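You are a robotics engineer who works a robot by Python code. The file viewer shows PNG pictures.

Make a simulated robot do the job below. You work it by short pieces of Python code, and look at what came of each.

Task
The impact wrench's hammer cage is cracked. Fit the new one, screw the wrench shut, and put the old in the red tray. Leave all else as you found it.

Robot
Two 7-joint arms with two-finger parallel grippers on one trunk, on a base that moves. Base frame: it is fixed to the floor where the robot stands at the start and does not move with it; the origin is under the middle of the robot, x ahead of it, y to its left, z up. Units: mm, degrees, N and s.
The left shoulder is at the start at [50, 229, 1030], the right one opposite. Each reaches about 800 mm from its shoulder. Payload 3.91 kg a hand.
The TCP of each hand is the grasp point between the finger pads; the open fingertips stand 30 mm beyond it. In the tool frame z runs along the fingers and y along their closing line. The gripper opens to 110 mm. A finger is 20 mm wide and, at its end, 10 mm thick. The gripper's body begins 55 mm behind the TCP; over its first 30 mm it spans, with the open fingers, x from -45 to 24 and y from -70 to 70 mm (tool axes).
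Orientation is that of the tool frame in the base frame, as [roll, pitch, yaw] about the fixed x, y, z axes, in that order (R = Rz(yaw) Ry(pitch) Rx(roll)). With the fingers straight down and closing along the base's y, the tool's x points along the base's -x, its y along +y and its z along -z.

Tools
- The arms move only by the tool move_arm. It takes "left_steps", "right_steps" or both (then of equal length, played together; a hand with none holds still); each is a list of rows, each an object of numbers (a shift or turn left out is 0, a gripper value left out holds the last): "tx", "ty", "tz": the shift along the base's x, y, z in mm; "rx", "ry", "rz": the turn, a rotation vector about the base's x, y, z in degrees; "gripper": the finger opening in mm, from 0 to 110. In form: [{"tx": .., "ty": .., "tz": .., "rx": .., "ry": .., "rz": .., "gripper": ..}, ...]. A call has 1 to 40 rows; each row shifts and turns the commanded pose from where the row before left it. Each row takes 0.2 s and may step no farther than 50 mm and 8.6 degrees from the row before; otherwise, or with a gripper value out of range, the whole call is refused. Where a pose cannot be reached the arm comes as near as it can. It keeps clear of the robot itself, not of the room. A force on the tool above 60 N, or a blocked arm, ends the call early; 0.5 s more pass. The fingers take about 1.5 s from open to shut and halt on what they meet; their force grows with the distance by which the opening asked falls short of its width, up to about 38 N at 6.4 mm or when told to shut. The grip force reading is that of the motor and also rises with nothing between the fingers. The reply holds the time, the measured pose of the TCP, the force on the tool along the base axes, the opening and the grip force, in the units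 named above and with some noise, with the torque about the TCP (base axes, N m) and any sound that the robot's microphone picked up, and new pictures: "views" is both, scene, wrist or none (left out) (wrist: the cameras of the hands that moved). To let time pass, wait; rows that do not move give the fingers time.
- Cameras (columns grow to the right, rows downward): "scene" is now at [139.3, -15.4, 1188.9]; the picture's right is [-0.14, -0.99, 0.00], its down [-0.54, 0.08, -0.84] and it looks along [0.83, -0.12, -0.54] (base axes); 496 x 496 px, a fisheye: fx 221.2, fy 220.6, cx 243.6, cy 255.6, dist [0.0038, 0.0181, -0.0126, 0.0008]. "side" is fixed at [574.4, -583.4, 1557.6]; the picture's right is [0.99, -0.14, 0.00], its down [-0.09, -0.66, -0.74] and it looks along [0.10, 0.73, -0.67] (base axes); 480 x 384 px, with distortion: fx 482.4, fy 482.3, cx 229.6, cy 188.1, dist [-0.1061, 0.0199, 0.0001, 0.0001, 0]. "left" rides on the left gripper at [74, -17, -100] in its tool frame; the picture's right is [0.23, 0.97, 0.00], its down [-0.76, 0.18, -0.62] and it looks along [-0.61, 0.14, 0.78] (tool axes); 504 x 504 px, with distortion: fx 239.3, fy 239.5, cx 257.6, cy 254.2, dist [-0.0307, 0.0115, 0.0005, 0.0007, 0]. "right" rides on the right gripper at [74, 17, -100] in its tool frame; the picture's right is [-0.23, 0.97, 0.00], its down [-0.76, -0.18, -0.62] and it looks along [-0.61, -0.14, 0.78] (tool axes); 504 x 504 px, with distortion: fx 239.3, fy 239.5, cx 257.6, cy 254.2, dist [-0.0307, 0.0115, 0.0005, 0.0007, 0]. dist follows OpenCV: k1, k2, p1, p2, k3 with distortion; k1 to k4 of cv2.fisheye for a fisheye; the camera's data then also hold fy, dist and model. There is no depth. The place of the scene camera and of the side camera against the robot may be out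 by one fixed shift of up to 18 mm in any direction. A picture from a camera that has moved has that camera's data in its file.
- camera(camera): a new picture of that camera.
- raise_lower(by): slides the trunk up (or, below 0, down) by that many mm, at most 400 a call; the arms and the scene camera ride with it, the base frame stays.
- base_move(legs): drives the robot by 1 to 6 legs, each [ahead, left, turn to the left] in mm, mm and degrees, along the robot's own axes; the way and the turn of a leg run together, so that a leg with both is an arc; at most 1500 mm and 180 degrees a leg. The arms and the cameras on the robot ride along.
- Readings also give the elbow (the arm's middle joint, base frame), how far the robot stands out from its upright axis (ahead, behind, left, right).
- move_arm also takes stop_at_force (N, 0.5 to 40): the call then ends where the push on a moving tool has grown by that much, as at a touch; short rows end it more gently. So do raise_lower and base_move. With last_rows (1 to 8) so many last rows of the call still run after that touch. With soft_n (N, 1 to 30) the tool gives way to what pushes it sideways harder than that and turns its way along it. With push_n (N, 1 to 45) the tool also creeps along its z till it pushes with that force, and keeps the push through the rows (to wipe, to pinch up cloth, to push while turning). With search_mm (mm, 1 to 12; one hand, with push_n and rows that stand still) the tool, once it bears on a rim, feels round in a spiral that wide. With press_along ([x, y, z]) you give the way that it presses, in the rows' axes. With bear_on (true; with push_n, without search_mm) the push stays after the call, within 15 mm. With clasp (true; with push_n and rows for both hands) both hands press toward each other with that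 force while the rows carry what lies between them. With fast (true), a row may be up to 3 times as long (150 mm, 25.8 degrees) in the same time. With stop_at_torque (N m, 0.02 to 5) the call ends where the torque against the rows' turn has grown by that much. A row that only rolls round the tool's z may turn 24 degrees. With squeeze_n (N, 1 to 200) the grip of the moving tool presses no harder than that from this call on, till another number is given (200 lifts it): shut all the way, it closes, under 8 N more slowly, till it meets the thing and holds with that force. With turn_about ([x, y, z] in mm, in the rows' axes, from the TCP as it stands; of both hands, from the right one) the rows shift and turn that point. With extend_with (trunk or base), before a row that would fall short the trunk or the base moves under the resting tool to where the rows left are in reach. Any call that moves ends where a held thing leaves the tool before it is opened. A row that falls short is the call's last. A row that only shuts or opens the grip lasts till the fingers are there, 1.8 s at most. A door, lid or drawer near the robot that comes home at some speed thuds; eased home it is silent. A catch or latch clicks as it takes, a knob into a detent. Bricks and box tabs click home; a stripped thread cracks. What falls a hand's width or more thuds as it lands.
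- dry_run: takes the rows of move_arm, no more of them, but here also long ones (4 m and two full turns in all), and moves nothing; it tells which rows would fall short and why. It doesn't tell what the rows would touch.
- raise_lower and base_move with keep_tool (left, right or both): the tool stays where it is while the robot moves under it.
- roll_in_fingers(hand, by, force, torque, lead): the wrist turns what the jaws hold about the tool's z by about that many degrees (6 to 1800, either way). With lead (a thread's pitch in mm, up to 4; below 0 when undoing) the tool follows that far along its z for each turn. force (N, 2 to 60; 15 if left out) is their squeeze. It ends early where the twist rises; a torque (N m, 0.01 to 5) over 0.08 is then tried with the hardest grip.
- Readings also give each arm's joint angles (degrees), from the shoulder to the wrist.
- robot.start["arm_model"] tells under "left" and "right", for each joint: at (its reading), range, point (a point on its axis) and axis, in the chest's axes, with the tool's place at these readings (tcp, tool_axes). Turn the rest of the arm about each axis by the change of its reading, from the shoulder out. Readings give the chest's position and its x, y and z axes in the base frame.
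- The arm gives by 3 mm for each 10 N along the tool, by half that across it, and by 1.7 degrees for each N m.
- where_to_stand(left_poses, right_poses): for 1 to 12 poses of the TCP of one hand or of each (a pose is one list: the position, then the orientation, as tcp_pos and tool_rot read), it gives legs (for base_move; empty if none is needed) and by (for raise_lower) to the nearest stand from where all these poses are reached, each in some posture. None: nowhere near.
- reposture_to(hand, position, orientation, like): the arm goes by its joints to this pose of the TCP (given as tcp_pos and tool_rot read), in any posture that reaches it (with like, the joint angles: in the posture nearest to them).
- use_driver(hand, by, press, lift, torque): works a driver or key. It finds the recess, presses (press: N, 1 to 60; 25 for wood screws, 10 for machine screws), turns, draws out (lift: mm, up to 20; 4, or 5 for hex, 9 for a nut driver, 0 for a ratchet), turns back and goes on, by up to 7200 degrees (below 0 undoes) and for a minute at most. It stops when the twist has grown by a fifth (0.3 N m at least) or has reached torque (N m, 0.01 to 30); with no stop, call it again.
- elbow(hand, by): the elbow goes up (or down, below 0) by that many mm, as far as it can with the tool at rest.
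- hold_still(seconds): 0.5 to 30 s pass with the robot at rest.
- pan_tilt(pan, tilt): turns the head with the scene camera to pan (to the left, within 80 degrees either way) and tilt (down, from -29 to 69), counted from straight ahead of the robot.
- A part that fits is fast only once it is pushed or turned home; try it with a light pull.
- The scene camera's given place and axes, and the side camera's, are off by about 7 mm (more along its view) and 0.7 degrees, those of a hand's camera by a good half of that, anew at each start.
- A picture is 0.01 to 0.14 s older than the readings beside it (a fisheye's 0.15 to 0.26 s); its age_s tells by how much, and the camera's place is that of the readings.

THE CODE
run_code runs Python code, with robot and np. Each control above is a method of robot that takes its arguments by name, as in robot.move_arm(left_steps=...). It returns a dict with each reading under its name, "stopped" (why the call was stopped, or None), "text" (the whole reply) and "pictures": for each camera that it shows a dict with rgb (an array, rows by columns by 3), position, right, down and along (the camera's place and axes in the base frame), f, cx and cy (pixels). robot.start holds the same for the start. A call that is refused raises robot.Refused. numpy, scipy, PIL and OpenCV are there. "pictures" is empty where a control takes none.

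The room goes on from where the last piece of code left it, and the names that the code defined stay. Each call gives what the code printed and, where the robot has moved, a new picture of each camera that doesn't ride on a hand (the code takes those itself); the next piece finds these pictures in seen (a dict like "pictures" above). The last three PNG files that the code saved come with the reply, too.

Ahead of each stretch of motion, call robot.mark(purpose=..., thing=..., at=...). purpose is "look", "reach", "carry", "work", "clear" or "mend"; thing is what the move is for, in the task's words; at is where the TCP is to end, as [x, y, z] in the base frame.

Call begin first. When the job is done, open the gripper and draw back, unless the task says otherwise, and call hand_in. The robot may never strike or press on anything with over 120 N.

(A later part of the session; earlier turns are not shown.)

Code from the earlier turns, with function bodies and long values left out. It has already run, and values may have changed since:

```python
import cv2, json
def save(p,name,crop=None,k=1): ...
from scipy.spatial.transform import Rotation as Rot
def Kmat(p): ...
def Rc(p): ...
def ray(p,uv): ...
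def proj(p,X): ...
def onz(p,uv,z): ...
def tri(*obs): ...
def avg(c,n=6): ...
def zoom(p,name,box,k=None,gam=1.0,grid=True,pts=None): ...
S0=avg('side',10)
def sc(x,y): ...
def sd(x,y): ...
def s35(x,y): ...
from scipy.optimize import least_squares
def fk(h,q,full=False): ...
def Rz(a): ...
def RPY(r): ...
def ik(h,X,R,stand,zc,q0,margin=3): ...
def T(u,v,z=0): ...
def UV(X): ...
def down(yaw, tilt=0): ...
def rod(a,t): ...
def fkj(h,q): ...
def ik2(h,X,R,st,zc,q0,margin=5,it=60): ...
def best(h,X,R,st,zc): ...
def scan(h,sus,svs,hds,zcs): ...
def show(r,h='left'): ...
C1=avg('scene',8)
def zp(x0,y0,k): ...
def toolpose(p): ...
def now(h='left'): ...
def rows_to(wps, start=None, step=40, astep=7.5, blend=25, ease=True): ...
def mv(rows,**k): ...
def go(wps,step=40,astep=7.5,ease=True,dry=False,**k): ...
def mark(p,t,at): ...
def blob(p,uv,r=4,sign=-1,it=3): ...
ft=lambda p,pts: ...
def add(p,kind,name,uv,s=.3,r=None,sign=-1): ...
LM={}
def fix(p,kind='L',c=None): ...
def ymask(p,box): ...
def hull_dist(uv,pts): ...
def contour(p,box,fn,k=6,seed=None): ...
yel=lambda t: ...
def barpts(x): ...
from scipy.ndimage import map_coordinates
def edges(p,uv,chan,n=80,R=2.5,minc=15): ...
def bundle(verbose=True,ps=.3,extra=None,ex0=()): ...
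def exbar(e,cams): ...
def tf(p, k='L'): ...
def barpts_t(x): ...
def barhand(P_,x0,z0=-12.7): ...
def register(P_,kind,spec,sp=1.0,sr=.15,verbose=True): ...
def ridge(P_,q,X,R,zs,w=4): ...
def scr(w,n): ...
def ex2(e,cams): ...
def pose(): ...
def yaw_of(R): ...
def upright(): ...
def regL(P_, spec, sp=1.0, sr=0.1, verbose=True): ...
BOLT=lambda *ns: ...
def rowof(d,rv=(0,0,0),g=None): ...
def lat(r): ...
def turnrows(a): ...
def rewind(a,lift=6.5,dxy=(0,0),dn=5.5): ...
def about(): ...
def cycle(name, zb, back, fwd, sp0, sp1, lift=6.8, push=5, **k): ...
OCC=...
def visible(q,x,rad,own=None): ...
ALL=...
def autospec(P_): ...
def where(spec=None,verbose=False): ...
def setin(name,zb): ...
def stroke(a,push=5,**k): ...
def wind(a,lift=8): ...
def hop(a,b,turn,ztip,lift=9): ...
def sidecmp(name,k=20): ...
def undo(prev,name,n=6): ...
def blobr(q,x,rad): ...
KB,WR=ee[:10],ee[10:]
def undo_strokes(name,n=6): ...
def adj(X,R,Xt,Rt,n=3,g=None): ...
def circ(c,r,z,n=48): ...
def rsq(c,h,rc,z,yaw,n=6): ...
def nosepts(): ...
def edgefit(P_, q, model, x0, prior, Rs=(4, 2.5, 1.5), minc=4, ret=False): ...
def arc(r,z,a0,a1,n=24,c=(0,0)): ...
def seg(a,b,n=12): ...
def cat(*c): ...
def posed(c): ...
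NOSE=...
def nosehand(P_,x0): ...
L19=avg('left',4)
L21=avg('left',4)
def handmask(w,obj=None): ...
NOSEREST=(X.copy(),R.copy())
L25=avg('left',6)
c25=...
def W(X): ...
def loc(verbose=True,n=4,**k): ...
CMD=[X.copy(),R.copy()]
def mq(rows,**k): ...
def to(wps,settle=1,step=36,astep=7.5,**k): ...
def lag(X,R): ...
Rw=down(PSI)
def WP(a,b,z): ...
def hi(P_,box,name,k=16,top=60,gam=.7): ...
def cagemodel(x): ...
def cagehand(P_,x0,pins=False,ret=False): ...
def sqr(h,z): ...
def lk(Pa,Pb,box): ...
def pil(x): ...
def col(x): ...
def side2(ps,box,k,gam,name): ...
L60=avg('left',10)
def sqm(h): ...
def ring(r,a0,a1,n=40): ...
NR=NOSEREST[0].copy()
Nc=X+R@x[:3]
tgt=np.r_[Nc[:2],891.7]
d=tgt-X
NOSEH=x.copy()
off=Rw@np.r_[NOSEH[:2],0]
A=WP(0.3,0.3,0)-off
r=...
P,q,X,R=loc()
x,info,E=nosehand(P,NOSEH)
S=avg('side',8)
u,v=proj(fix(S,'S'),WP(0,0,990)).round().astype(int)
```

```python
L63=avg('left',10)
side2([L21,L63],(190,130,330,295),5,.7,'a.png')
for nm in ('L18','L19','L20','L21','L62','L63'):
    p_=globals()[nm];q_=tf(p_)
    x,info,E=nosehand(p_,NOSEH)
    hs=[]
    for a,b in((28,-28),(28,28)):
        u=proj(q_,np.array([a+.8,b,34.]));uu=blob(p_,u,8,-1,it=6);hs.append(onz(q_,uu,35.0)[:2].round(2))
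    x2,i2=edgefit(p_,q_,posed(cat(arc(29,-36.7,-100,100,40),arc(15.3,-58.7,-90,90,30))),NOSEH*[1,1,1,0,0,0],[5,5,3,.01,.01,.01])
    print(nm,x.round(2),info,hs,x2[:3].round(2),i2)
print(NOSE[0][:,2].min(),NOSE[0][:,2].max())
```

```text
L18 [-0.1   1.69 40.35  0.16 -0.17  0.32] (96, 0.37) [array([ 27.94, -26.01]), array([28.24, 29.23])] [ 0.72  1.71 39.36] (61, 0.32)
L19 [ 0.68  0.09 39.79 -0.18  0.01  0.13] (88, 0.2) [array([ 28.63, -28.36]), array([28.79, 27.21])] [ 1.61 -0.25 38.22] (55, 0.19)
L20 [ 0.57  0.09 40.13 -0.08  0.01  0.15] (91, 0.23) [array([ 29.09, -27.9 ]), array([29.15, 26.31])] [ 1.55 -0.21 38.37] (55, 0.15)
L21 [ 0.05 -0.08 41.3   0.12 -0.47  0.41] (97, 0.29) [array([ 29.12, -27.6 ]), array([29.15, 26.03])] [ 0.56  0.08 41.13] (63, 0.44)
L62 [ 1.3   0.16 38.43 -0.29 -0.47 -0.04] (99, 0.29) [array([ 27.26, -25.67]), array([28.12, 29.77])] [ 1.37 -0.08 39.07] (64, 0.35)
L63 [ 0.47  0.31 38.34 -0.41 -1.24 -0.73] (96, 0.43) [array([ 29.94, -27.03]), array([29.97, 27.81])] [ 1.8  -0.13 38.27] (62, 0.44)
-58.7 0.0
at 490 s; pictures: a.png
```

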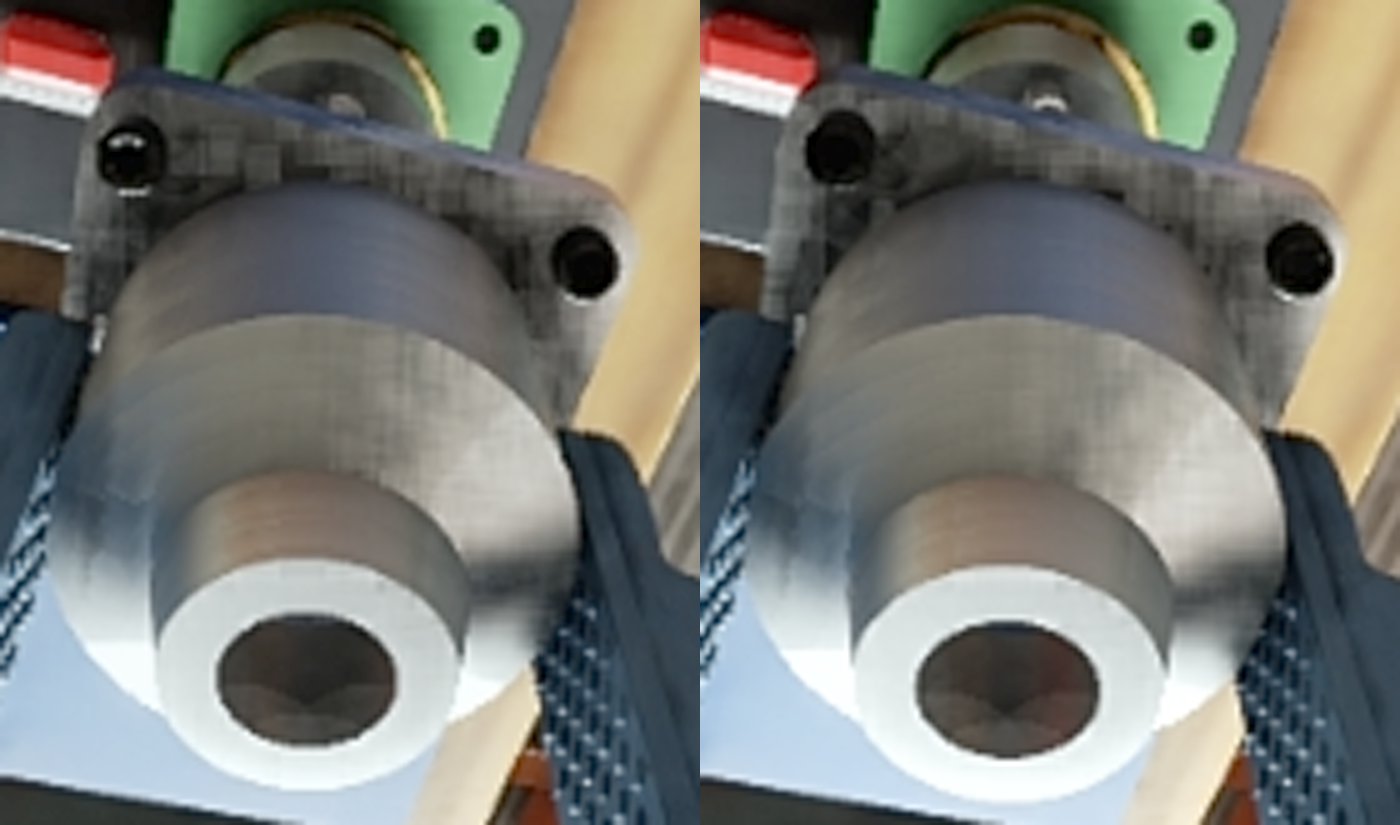

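```python
def nmodel(p):
    rb,rn,zn,rr,zr,h,zf=p
    return cat(arc(rb,zn,0,350,36),arc(rn,zn,-130,130,36),arc(rr,zr,-60,100,30),seg((h,-26,zf),(h,26,zf),20),seg((8,-h,0),(27,-h,0),10),seg((8,h,0),(27,h,0),10))
p0=np.array([8.7,15.3,-58.7,29,-36.7,35.5,8])
for nm in ('L19','L20','L21','L62','L63','L24'):
    p_=globals()[nm];q_=tf(p_)
    x0=np.r_[.8,0,39.5,0,0,0]
    x,info,E=edgefit(p_,q_,posed(nmodel(p0)),x0,[5,5,3,1,1,2],Rs=(3,2,1.5),ret=True)
    print(nm,x.round(2),info)
    if nm in('L20','L63'): zoom(p_,nm+'.png',(190,130,330,295),k=6,gam=.7,pts=np.r_[E,proj(q_,posed(nmodel(p0))(x)[0])[::100]])
```

```text
L19 [-0.3   0.62 40.69 -0.62 -1.13 -0.34] (105, 0.28)
L20 [-0.07  0.73 40.36 -0.74 -1.05 -0.12] (109, 0.31)
L21 [-0.83  0.03 43.28  0.2  -0.2   0.55] (127, 0.22)
L62 [ 0.4   0.25 40.3  -0.16 -0.28  0.29] (128, 0.2)
L63 [ 0.31  0.26 40.58 -0.11 -0.16  0.08] (126, 0.28)
L24 [-0.72  0.09 41.84  0.04 -0.28  0.24] (130, 0.19)
at 490 s; pictures: L20.png, L63.png
```

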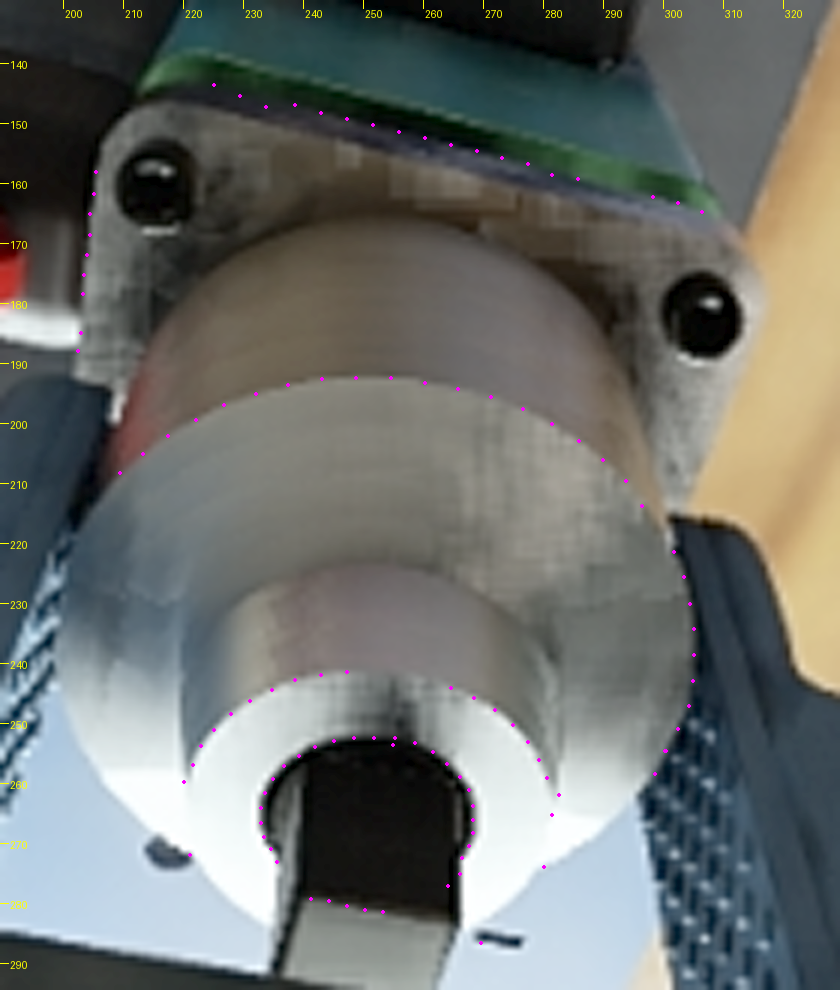

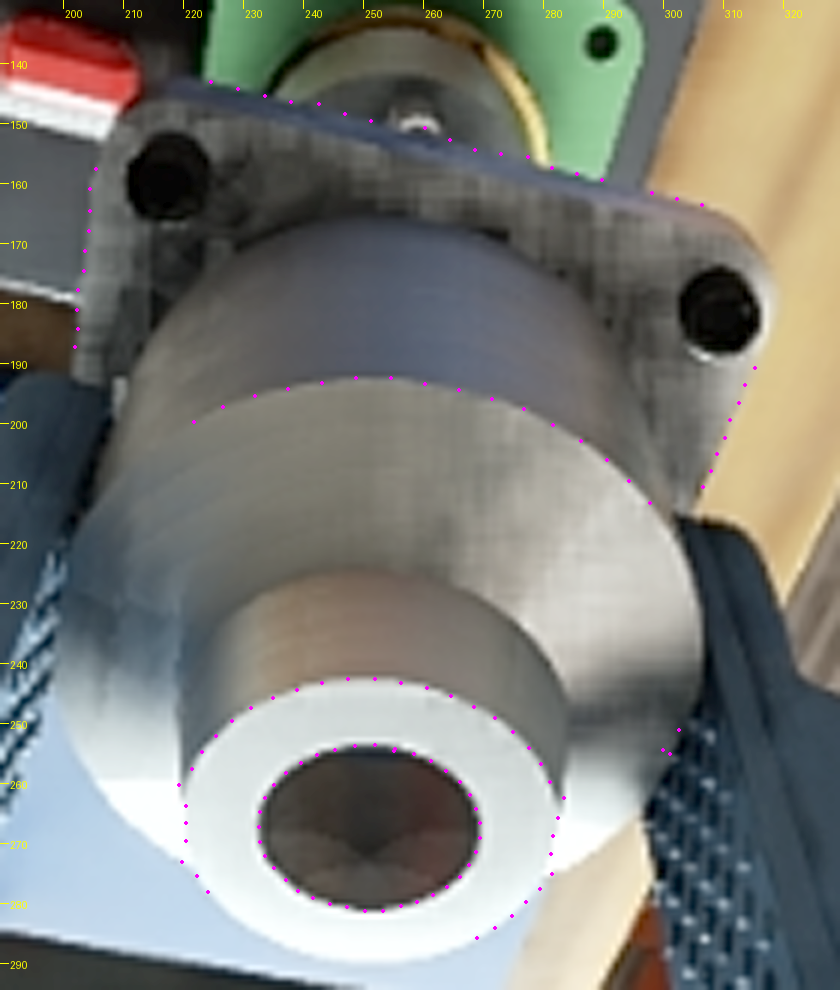

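```python
NH2=np.array([.35,.25,40.4,-.1,-.2,.15])
mark('carry','nose housing',WP(0.2,1.1,952.5))
r=to([(CMD[0]+[0,0,-57],Rw,None)],settle=1,step=20);show(r)
P,q,X,R=loc();L64=P
print(W(X));lag(X,R)
x,info,E=edgefit(P,tf(P),posed(nmodel(p0)),NH2,[5,5,3,1,1,2],Rs=(3,2,1.5),ret=True);print(x,info)
zoom(P,'a.png',(170,90,350,295),k=5,gam=.7,pts=E)
for nm in('L19','L20','L21'):
    p_=globals()[nm];print(nm,W(regL(p_,[ALL[n] for n in ALL if n in('h1','h2','p1','bNR','bFR') ],verbose=True)[1]))
```

```text
stop: None | t 490.8 | pos [737.8, 41.2, 998.1] uv [ 731.2 -106.7  998.1] rot [-179.9, -0.1, -77.5] F [-0.7, -0.5, -1.6] Tq [-0.01, 0.01, -0.01] w 57.4 gf 22.6 q [87.1, 78.7, -78.8, 123.2, -86.0, 97.2, -27.2]
  > left joints allow a turn about the tool's z of: [140.0, -200.0]
no landmarks
[  2.41   1.91 998.73]
   true-cmd [ 1.96  0.35 -0.27] [ 0.01 -0.15 -0.11]
[ 0.36  0.31 40.45 -0.2  -0.22  0.1 ] (124, 0.25)
regL [-0.63 -0.19  0.   -0.    0.01  0.  ] {'bNR': [0.9, -0.1], 'bFR': [0.2, 0.2]}
L19 [  0.13   0.51 955.26]
regL [-0.29 -0.03  0.21 -0.    0.   -0.  ] {'bNR': [1.0, 0.3], 'bFR': [-0.3, 0.1]}
L20 [  0.24  -0.26 968.87]
regL [-1.09 -0.46 -0.14 -0.01  0.03 -0.02] {'h1': [-0.1, 0.0], 'p1': [0.1, 0.0], 'bNR': [0.5, -0.7], 'bFR': [0.3, -0.4]}
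L21 [  -0.09   -1.08 1065.25]
at 491 s; pictures: scene, side, a.png
```

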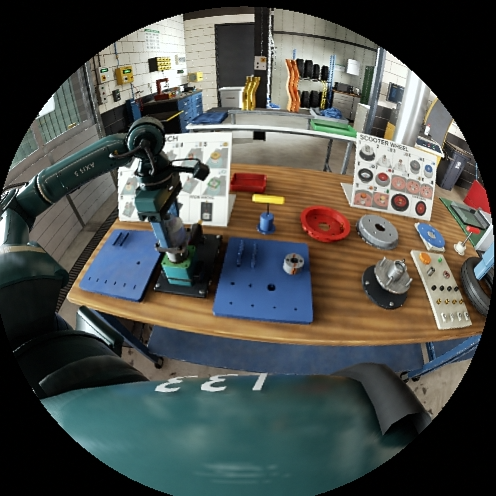

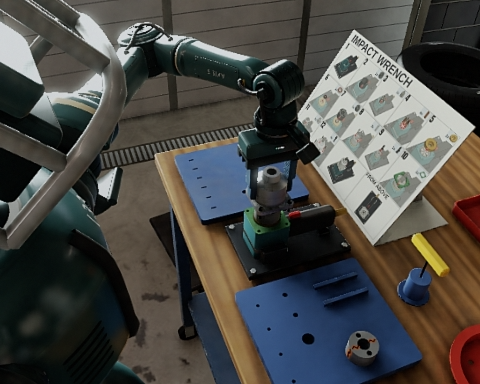

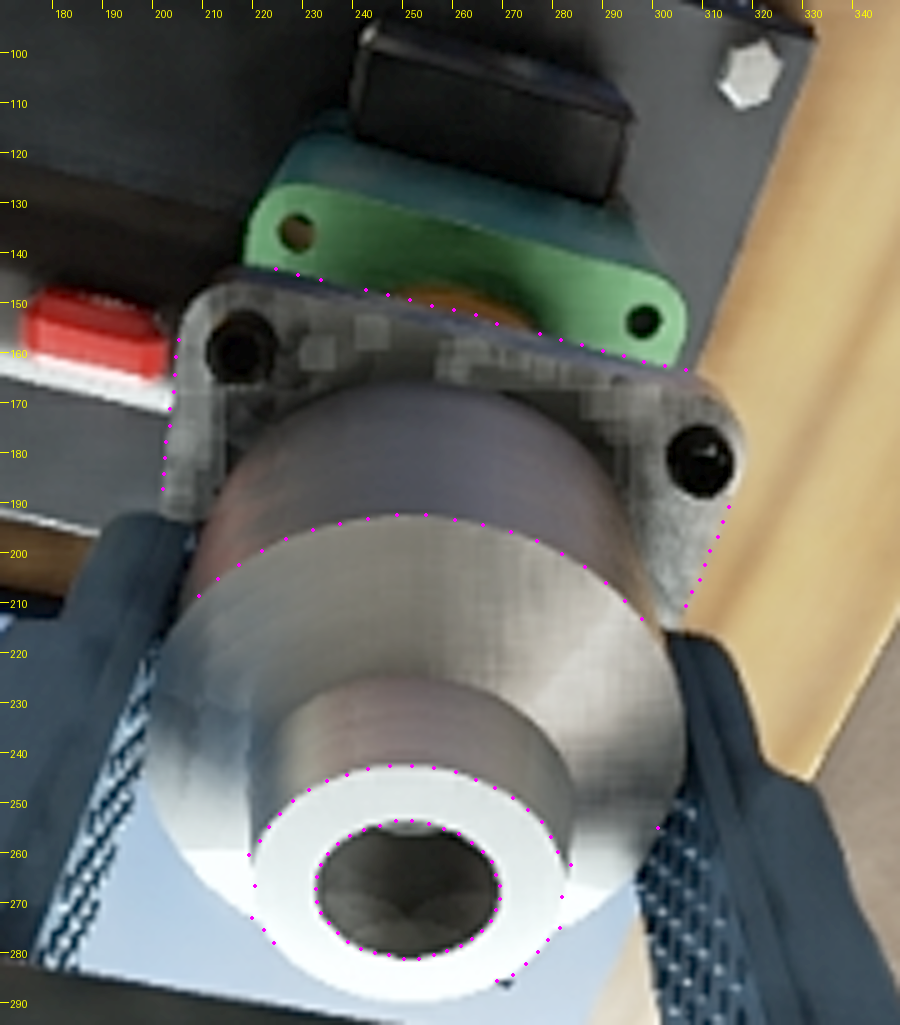

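```python
def locw(names=('gNR','gFR'),n=5):
    P=avg('left',n);q,X,R=regL(P,[ALL[k] for k in names]);return P,q,X,R
P,q,X,R=locw(('gNR','gFR','bNR','bFR'));print(W(X));lag(X,R)
P,q,X,R=locw();print(W(X));lag(X,R)
```

```text
regL [-1.03 -0.73  0.45 -0.01  0.01  0.01] {'gNR': [0.1, -0.0], 'gFR': [-0.1, 0.0], 'bNR': [0.4, 0.0], 'bFR': [-0.4, 0.7]}
[  1.25   1.42 999.18]
   true-cmd [ 0.8  -0.16  0.18] [ 0.   -0.14 -0.1 ]
regL [-1.02 -0.73  0.45 -0.01  0.01  0.  ] {'gNR': [0.1, -0.0], 'gFR': [-0.1, 0.0]}
[  1.26   1.43 999.18]
   true-cmd [ 0.82 -0.16  0.18] [ 0.   -0.14 -0.11]
at 491 s; pictures: none, as the robot has not moved
```

```python
d=(WP(0.3,1.1,0)-X)*.7
rows=[dict(tx=d[0],ty=d[1],tz=-2)]+[dict(tz=-4)]*9+[dict(tz=-2.5)]*2+[dict(tz=-1.5)]*3+[dict()]
r=mq(rows,stop_at_force=5);show(r)
P,q,X,R=locw(('bNR','bFR'));L65=P;print(W(X));lag(X,R)
x,info,E=edgefit(P,tf(P),posed(nmodel(p0)),NH2,[5,5,3,1,1,2],Rs=(3,2,1.5),ret=True);print(x,info)
side2([L19,P],(190,120,335,295),5,.7,'a.png')
S=avg('side',10);u,v=proj(fix(S,'S'),WP(0,0,915)).round().astype(int)
side2([S0,S],(u-32,v-32,u+32,v+32),11,.55,'b.png')
```

```text
! stopped in row 15 (left hand): the force on the tool changed by as much as was asked; the commanded pose now lies on the row's line, as far along as the tool got ["stopped in row 15 (left hand): the force on the tool changed by as much as was asked; the commanded pose now lies on the row's line, as far along as the tool got"]
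stop: stopped in row 15 (left hand): the force on the tool changed by as much as was asked; the commanded pose now lies on the row's line, as far along as the tool got | t 494.3 | pos [736.0, 41.3, 956.9] uv [ 729.5 -106.3  956.9] rot [-179.8, 0.0, -77.4] F [-0.4, -0.6, 0.2] Tq [0.01, -0.07, 0.0] w 57.4 gf 22.5 q [81.7, 79.3, -81.6, 124.2, -91.2, 91.0, -27.3]
  > left joints allow a turn about the tool's z of: [140.0, -200.0]
  > stopped in row 15 (left hand): the force on the tool changed by as much as was asked; the commanded pose now lies on the row's line, as far along as the tool got
regL [-0.55  0.06  0.09  0.    0.01 -0.  ] {'bNR': [0.8, 0.3], 'bFR': [0.0, 0.2]}
[ -0.65   1.64 957.12]
   true-cmd [-0.43  0.26 -0.13] [-0.03 -0.25 -0.05]
[ 1.37  0.24 40.64 -0.1   0.88 -0.12] (114, 0.2)
at 494 s; pictures: scene, side, a.png, b.png
```

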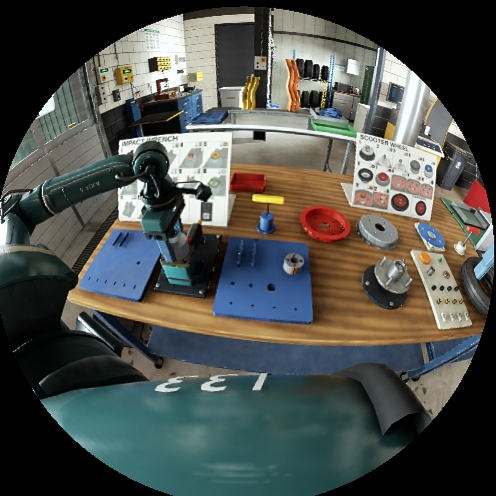

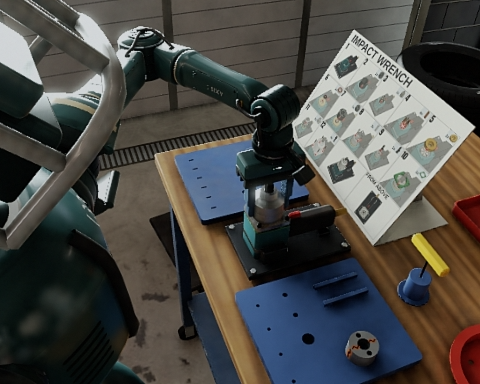

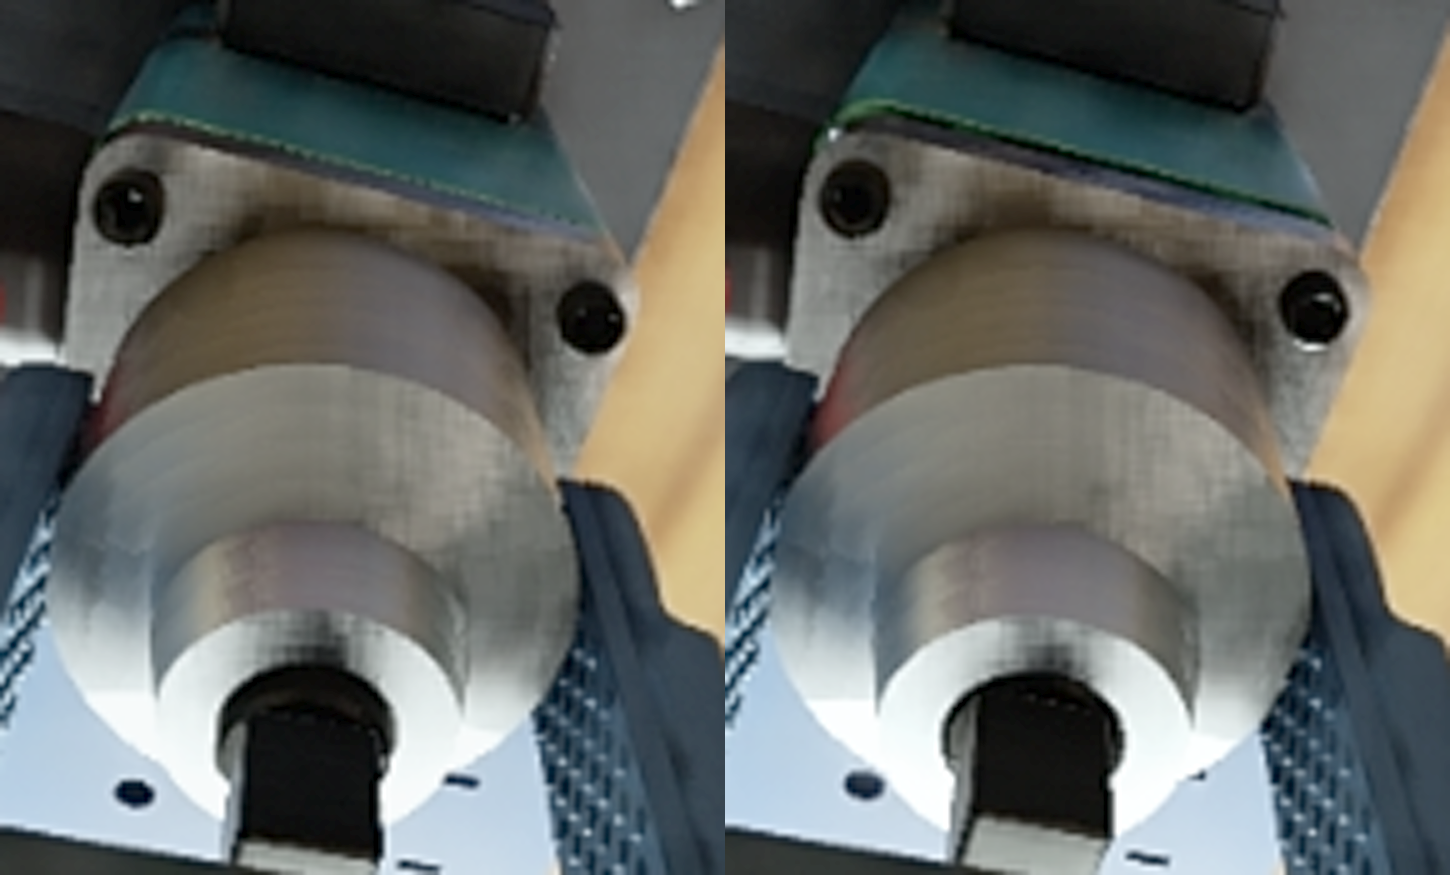

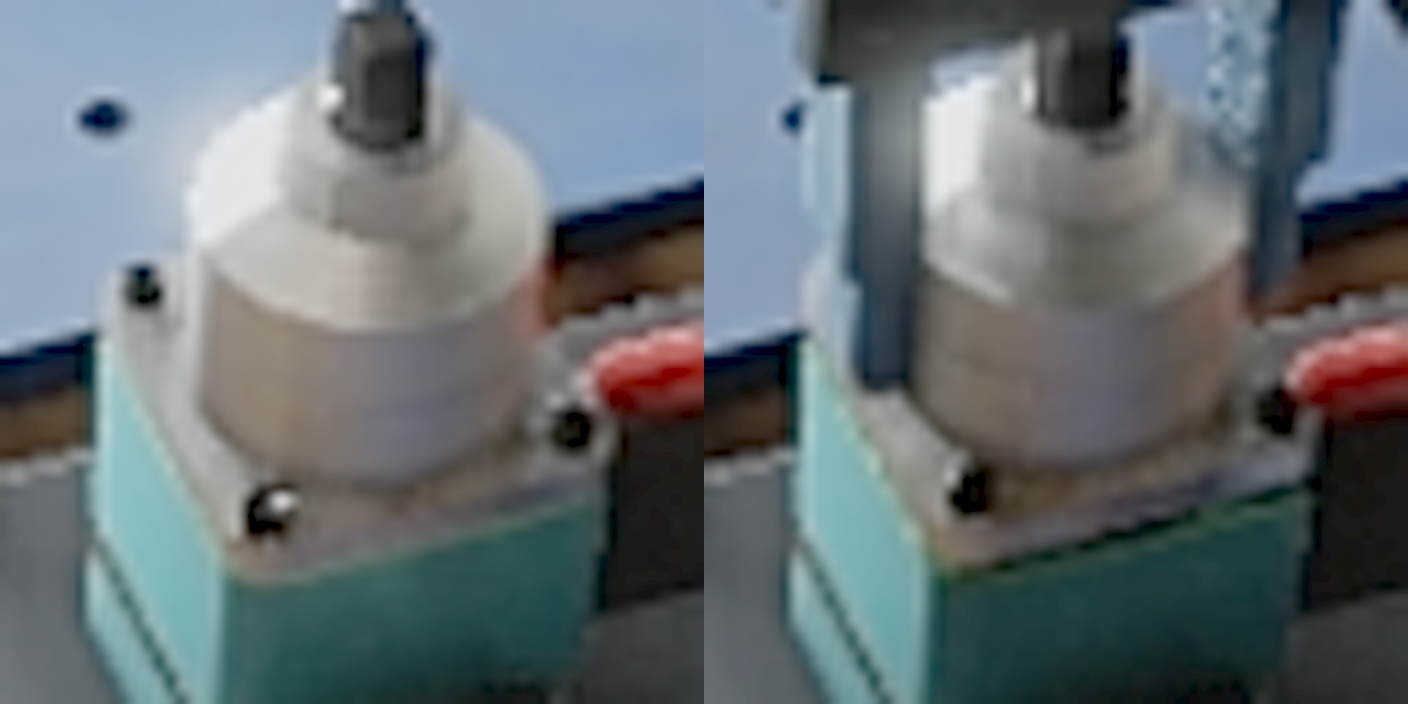

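```python
r=robot.hold_still(seconds=1.5);print(r['text'])
c=robot.camera(camera='left');print(c['text'][:600]);print(c.keys())
C=avg('scene',12);u,v=proj(c25,WP(0,0,915)).round().astype(int)
side2([C1,C],(u-28,v-28,u+28,v+28),12,.6,'b.png')
side2([L25,L60],(212,148,242,178),22,.6,'a.png')
```

```text
clock: 495.8
left_tcp_pos: [736.0, 41.3, 956.9]
left_tool_rot: [-179.9, 0.0, -77.4]
left_ft_force: [0.1, 0.2, 0.3]
left_mean force: [-0.06, 0.14, 0.44]
left_torque: [0.01, -0.04, -0.01]
left_gripper_width: 57.4
left_grip_force: 22.8
left_joint angles: [81.7, 79.3, -81.6, 124.2, -91.2, 91.0, -27.2]
left_elbow: [527.7, 257.7, 1140.8]
right_tcp_pos: [703.3, -583.9, 1132.9]
right_tool_rot: [180.0, 0.0, 174.5]
right_ft_force: [0.9, 1.3, 0.0]
right_mean force: [0.14, -0.06, -0.07]
right_torque: [0.0, -0.01, -0.03]
right_gripper_width: 110.1
right_grip_force: 0.0
right_joint angles: [-18.7, 129.3, 33.2, 110.9, -52.4, 84.9, -142.9]
right_elbow: [440.0, -730.1, 1338.6]
trunk travel left (down, up): [-369.0, 134.0]
robot x, y, heading: [352.6, -256.3, -5.7]
stands out: [428.0, 295.0, 594.0, 537.0]
chest position: [351.6, -256.3, 1149.1]
chest axes: [[0.9954, -0.0953, 0.0], [0.0953, 0.9954, 0.0], [0.0, 0.0, 1.0]]
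head pan, tilt: [25.0, 48.0]
taken
dict_keys(['stopped', 'text', 'taken', 'pictures'])
at 496 s; pictures: scene, side, b.png, a.png
```

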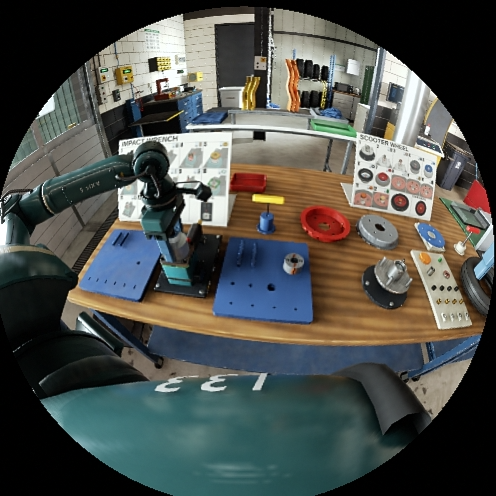

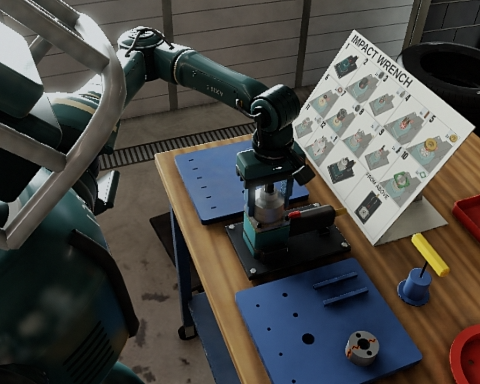

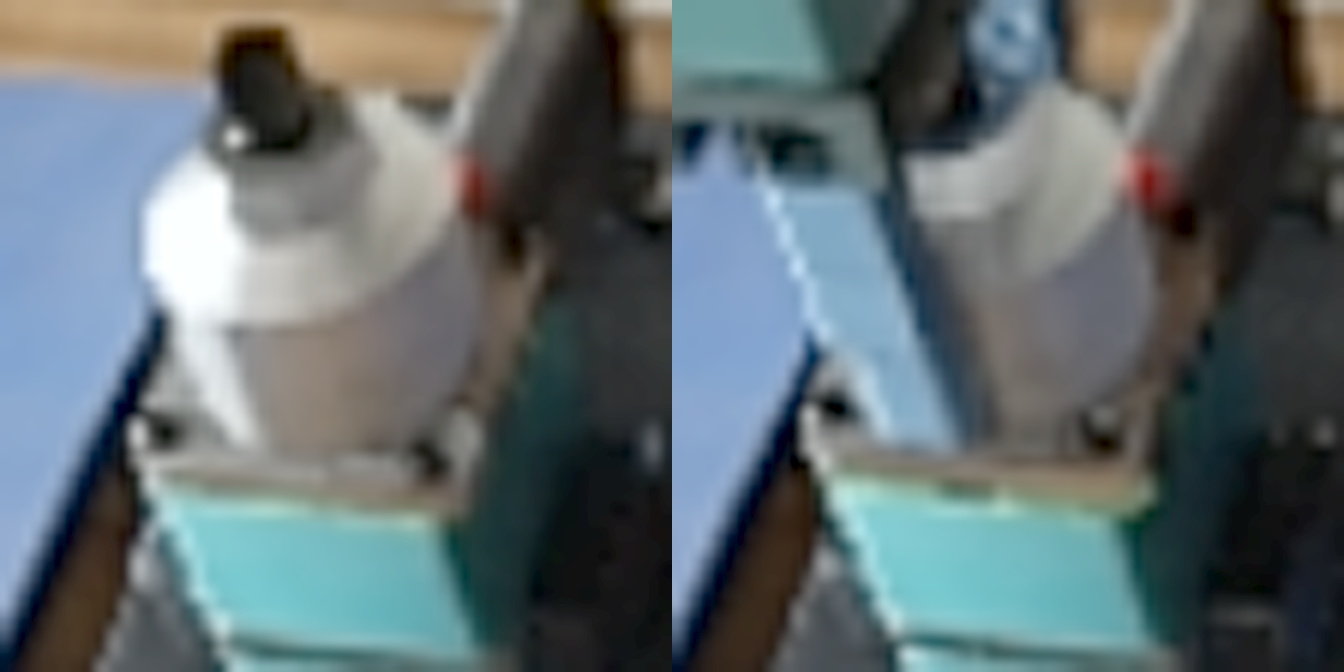

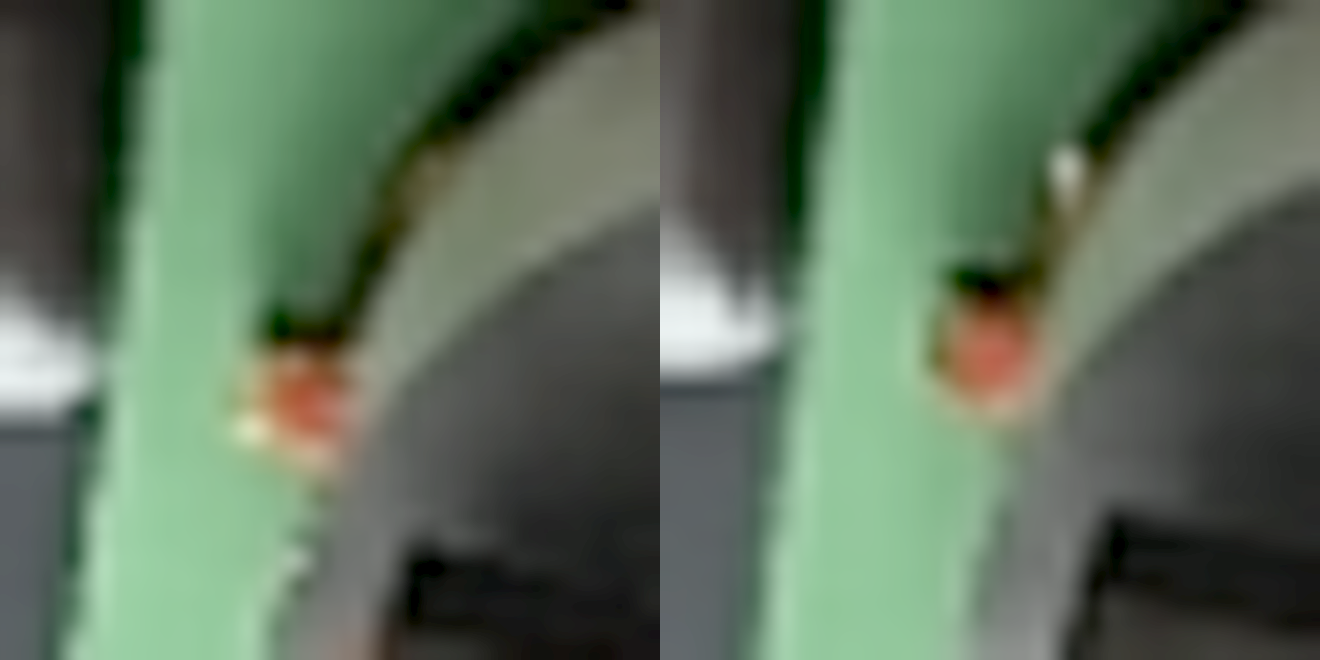

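```python
L65=avg('left',12)
def nm2():
    return cat(arc(15.3,-58.7,-80,80,30),arc(29,-36.7,-55,95,36),arc(29,0,-40,40,16),seg((35.5,-26,0),(35.5,26,0),24),seg((8,-35.5,0),(27,-35.5,0),12),arc(8.7,-58.7,-80,80,16))
for nm in('L17','L19','L65','L62','L24'):
    p_=globals()[nm]
    q_,X_,R_=regL(p_,[ALL[k] for k in ('bNR','bFR')],verbose=False)
    x0=np.r_[.8,.1,39.5,0,0,0] if nm!='L17' else np.r_[np.linalg.solve(R_,WP(0,0,914.5)-X_),0,0,0]
    x,info,E=edgefit(p_,tf(p_),posed(nm2()),x0,[5,5,3,1,1,2],Rs=(2.5,1.5,1.2),ret=True)
    Rn=R_@Rot.from_euler('xyz',x[3:],degrees=True).as_matrix()
    print(nm,x.round(2),info,'flange',W(X_+R_@x[:3]),'neck',W(X_+R_@x[:3]+Rn@[0,0,-58.7]),'yaw',round(yaw_of(Rn),2))
    if nm in('L19','L65'): zoom(p_,nm+'.png',(190,130,330,285),k=6,gam=.7,pts=E)
tq=[]
```

```text
L17 [-1.93 -1.87 40.68 -0.44  0.5  -1.65] (116, 0.23) flange [ -0.09   0.49 912.52] neck [  0.55   1.04 971.21] yaw 104.42
L19 [-0.09  0.64 39.93 -0.7  -1.33 -0.08] (115, 0.23) flange [ -0.57   0.56 915.34] neck [  0.25  -0.76 974.02] yaw 102.79
L65 [ 0.94  0.66 37.98 -0.8  -0.97 -0.19] (115, 0.21) flange [ -1.22   0.72 919.11] neck [ -0.64  -0.2  977.8 ] yaw 102.71
L62 [ 0.87  0.76 38.   -0.88 -1.11 -0.18] (122, 0.25) flange [  84.51 -153.76  853.95] neck [  85.24 -154.81  912.63] yaw 102.74
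L24 [-0.12  0.67 38.95 -0.79 -1.34 -0.09] (124, 0.25) flange [  83.84 -152.57  852.75] neck [  84.72 -153.87  911.43] yaw 102.52
at 496 s; pictures: L19.png, L65.png
```

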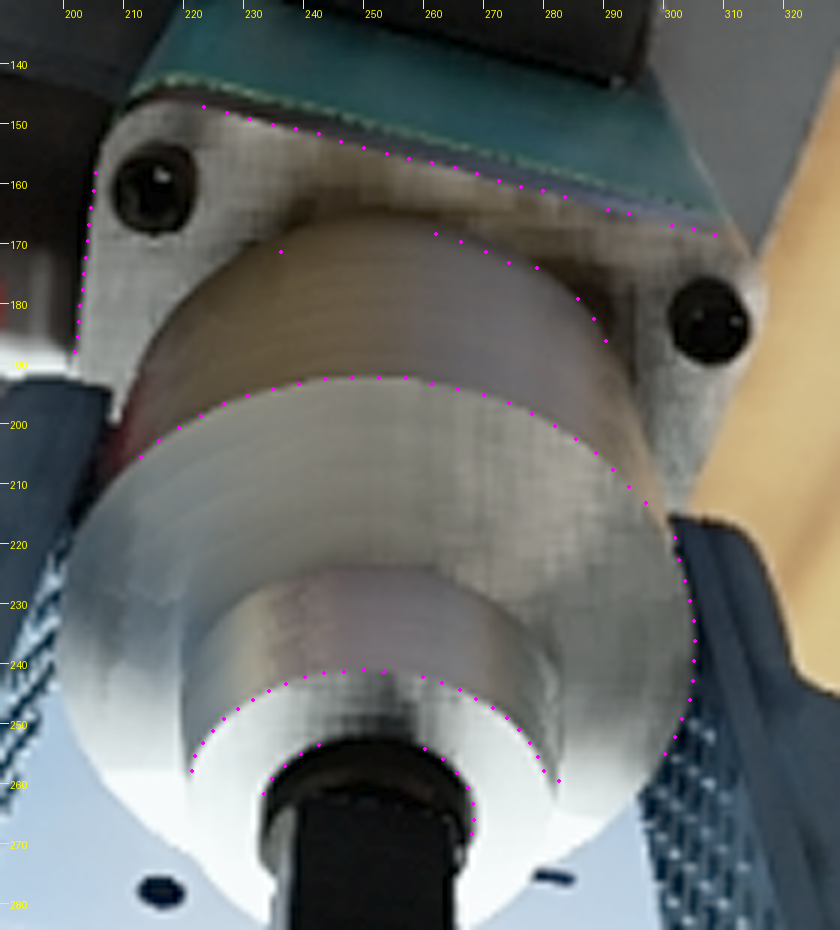

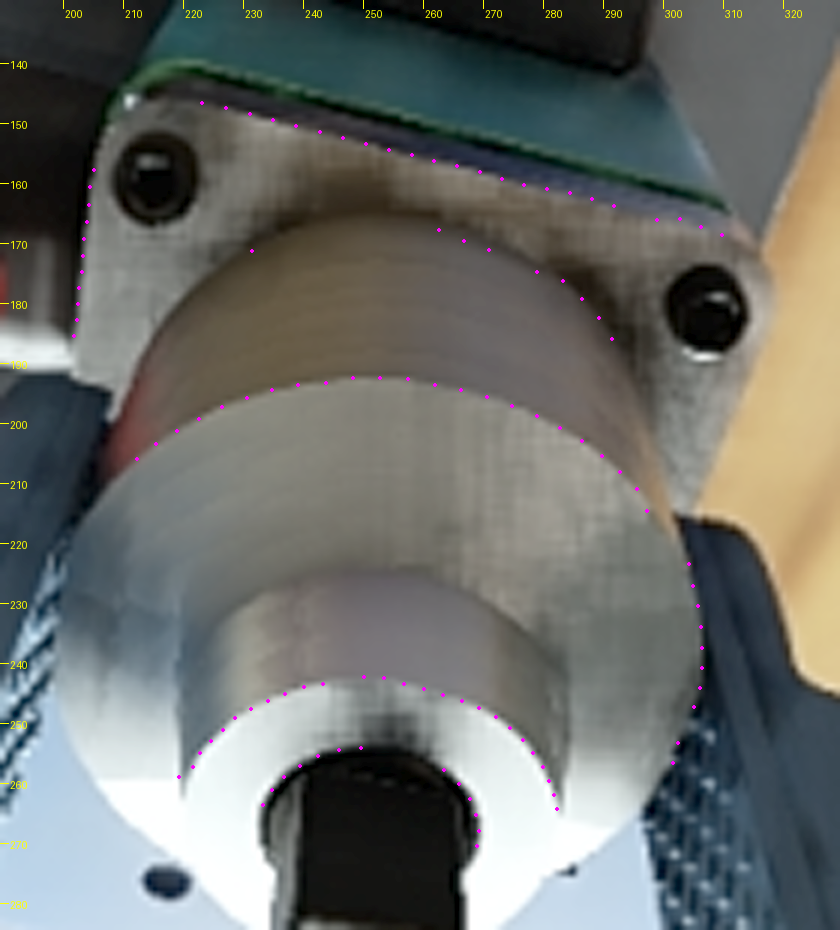

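```python
mark('work','nose housing',WP(0.1,1.5,953))
d=WP(0.85,-0.15,0)-WP(0,0,0)
r=mq([dict(tx=d[0],ty=d[1]),dict(tz=-1.2),dict(tz=-1.2),dict(tz=-1.2),dict(tz=-1.2),dict(tz=-1.2),dict()],stop_at_force=6);show(r)
def nosew(P):
    q_,X_,R_=regL(P,[ALL[k] for k in ('bNR','bFR')],verbose=False)
    x,info,E=edgefit(P,tf(P),posed(nm2()),[.9,.7,38,-.8,-1,-.2],[5,5,3,1,1,2],Rs=(2.5,1.5,1.2),ret=True)
    Rn=R_@Rot.from_euler('xyz',x[3:],degrees=True).as_matrix()
    print('tcp',W(X_),x.round(2),info,'flange',W(X_+R_@x[:3]),'neck',W(X_+R_@x[:3]+Rn@[0,0,-58.7]),'yaw',round(yaw_of(Rn),2));return X_,R_
P=avg('left',8);L66=P;X,R=nosew(P);lag(X,R)
side2([L19,P],(190,120,335,295),5,.7,'a.png')
S=avg('side',10);u,v=proj(fix(S,'S'),WP(0,0,915)).round().astype(int)
side2([S0,S],(u-32,v-32,u+32,v+32),11,.55,'b.png')
```

```text
! stopped in row 7 (left hand): the force on the tool changed by as much as was asked; the commanded pose now lies on the row's line, as far along as the tool got ["stopped in row 7 (left hand): the force on the tool changed by as much as was asked; the commanded pose now lies on the row's line, as far along as the tool got"]
stop: stopped in row 7 (left hand): the force on the tool changed by as much as was asked; the commanded pose now lies on the row's line, as far along as the tool got | t 497.7 | pos [736.4, 40.7, 950.5] uv [ 729.7 -106.9  950.5] rot [180.0, -0.1, -77.4] F [0.0, 1.0, 3.4] Tq [-0.2, 0.12, -0.03] w 57.4 gf 22.2 q [81.1, 79.1, -81.8, 123.8, -91.7, 90.3, -27.5]
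  > left joints allow a turn about the tool's z of: [140.0, -200.0]
  > stopped in row 7 (left hand): the force on the tool changed by as much as was asked; the commanded pose now lies on the row's line, as far along as the tool got
tcp [  0.99   1.06 952.23] [ 0.94  0.69 37.88 -0.82 -1.17 -0.28] (118, 0.19) flange [  0.34   0.05 914.35] neck [  1.13  -1.03 973.03] yaw 102.8
   true-cmd [ 0.37 -0.15  1.73] [-0.1  -0.08 -0.04]
at 498 s; pictures: scene, side, a.png, b.png
```

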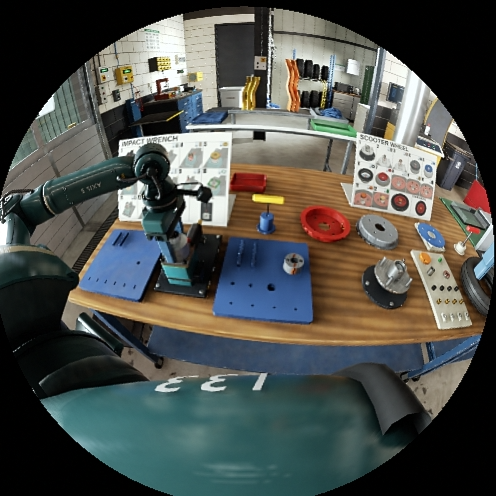

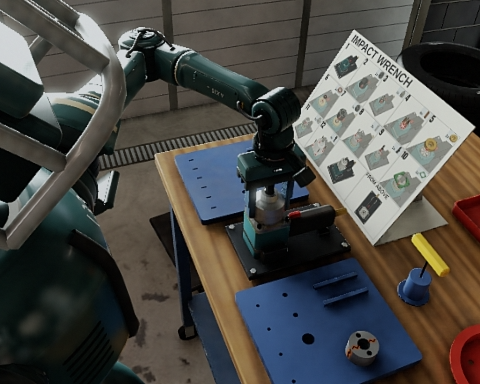

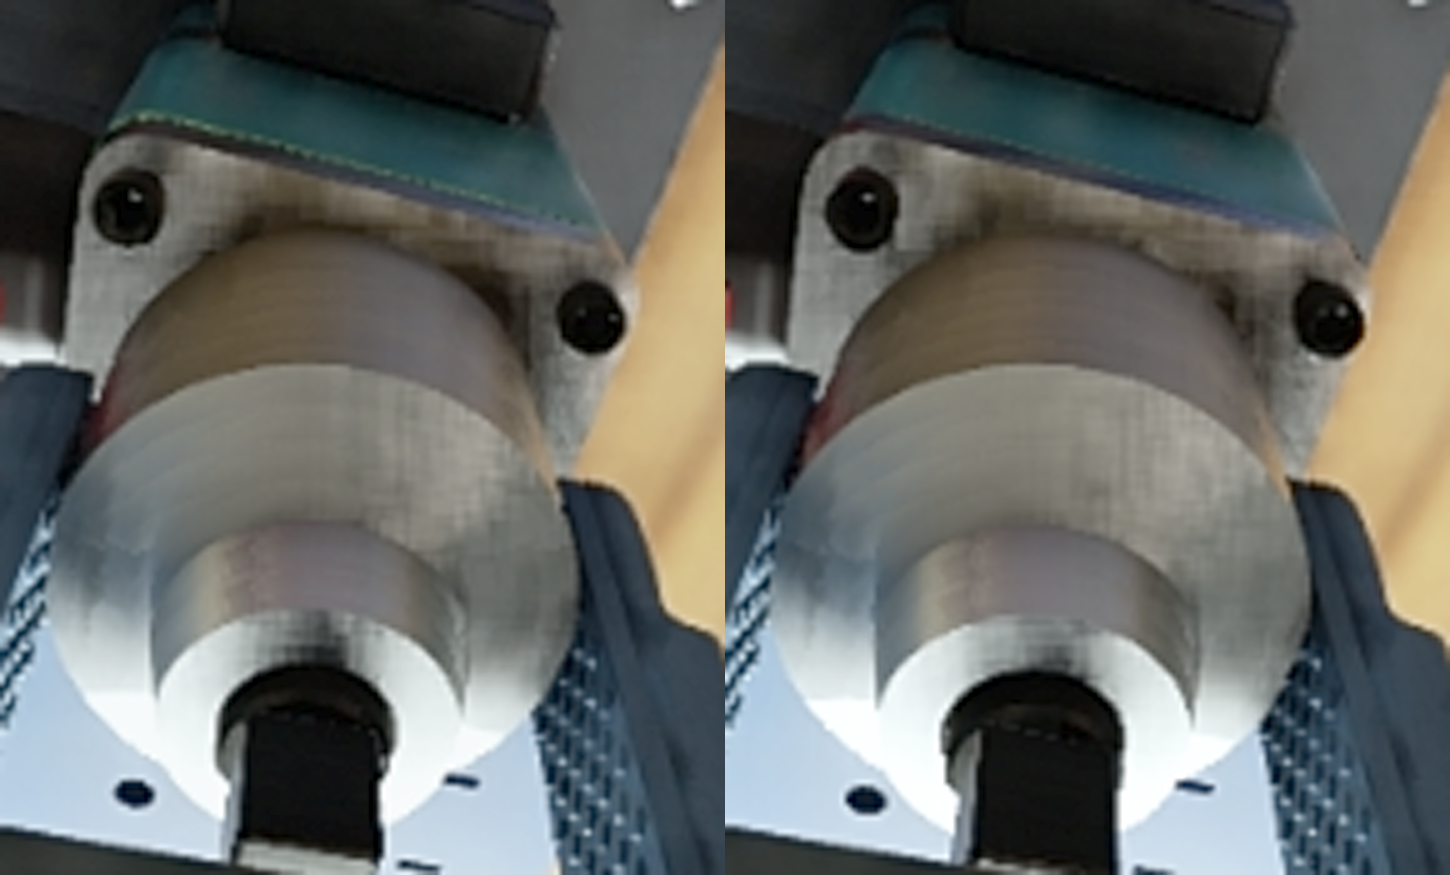

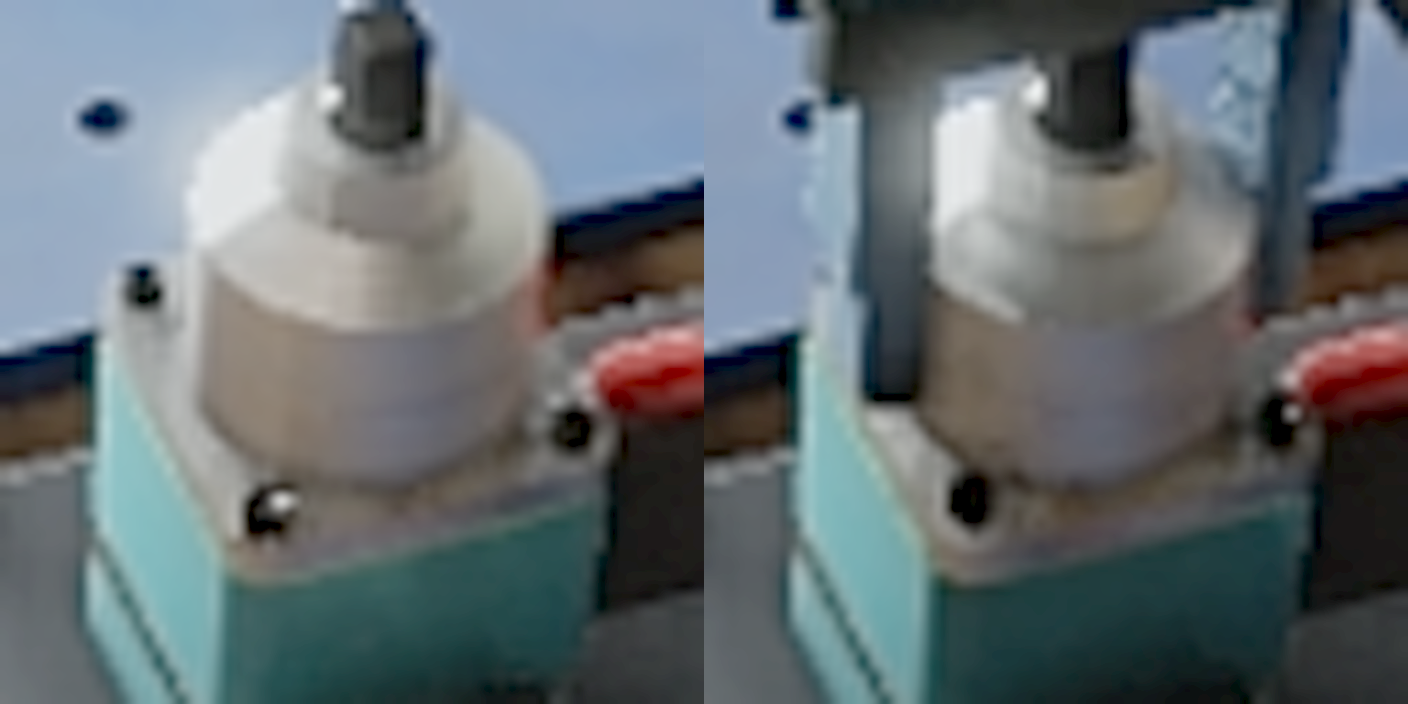

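```python
for nm in('L16','L17','L19','L66'):
    p_=globals()[nm]
    q_,X_,R_=regL(p_,[ALL[k] for k in ('bNR','bFR')],verbose=False)
    out=[]
    for s in('sNR','sFR'):
        pt=np.r_[LM[s][:2],918.5];u=proj(q_,pt);dist=np.linalg.norm(pt-q_['position'])
        uu=blob(p_,u,4.2*239/dist+1.6,-1,it=6);out.append(UV(onz(q_,uu,918.5)-pt)[:2].round(2))
    print(nm,W(X_).round(1),out)
S=avg('side',16)
def shift(a,b,box):
    x0,y0,x1,y1=box
    A=cv2.cvtColor(a['rgb'],cv2.COLOR_RGB2GRAY).astype(np.float32);B=cv2.cvtColor(b['rgb'],cv2.COLOR_RGB2GRAY).astype(np.float32)
    yy,xx=np.mgrid[y0:y1,x0:x1]
    f=lambda d:(map_coordinates(B,[yy+d[1],xx+d[0]],order=3)*d[2]+d[3]-A[y0:y1,x0:x1]).ravel()
    return least_squares(f,[0.01,0.01,1,0],loss='soft_l1',f_scale=4,diff_step=None).x.round(2)
u,v=proj(fix(S,'S'),WP(0,0,915)).round().astype(int);print(u,v)
print(shift(S0,S,(u-13,v+17,u+22,v+24)),shift(S0,S,(u-10,v-4,u+12,v+14)))
side2([S0,S],(u-32,v-32,u+32,v+32),11,.55,'b.png')
```

```text
L16 [   0.1    1.6 1021.5] [array([0.67, 0.22]), array([0.79, 0.63])]
L17 [ -1.8  -1.4 953.2] [array([0.25, 0.31]), array([0.96, 0.61])]
L19 [  0.1   0.5 955.3] [array([0.31, 0.2 ]), array([0.69, 0.33])]
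L66 [  1.    1.1 952.2] [array([ 0.63, -0.35]), array([ 0.29, -0.07])]
267 213
[ 0.34 -0.32  1.17 10.94] [ 0.15 -0.07  1.19  8.55]
at 498 s; pictures: b.png
```

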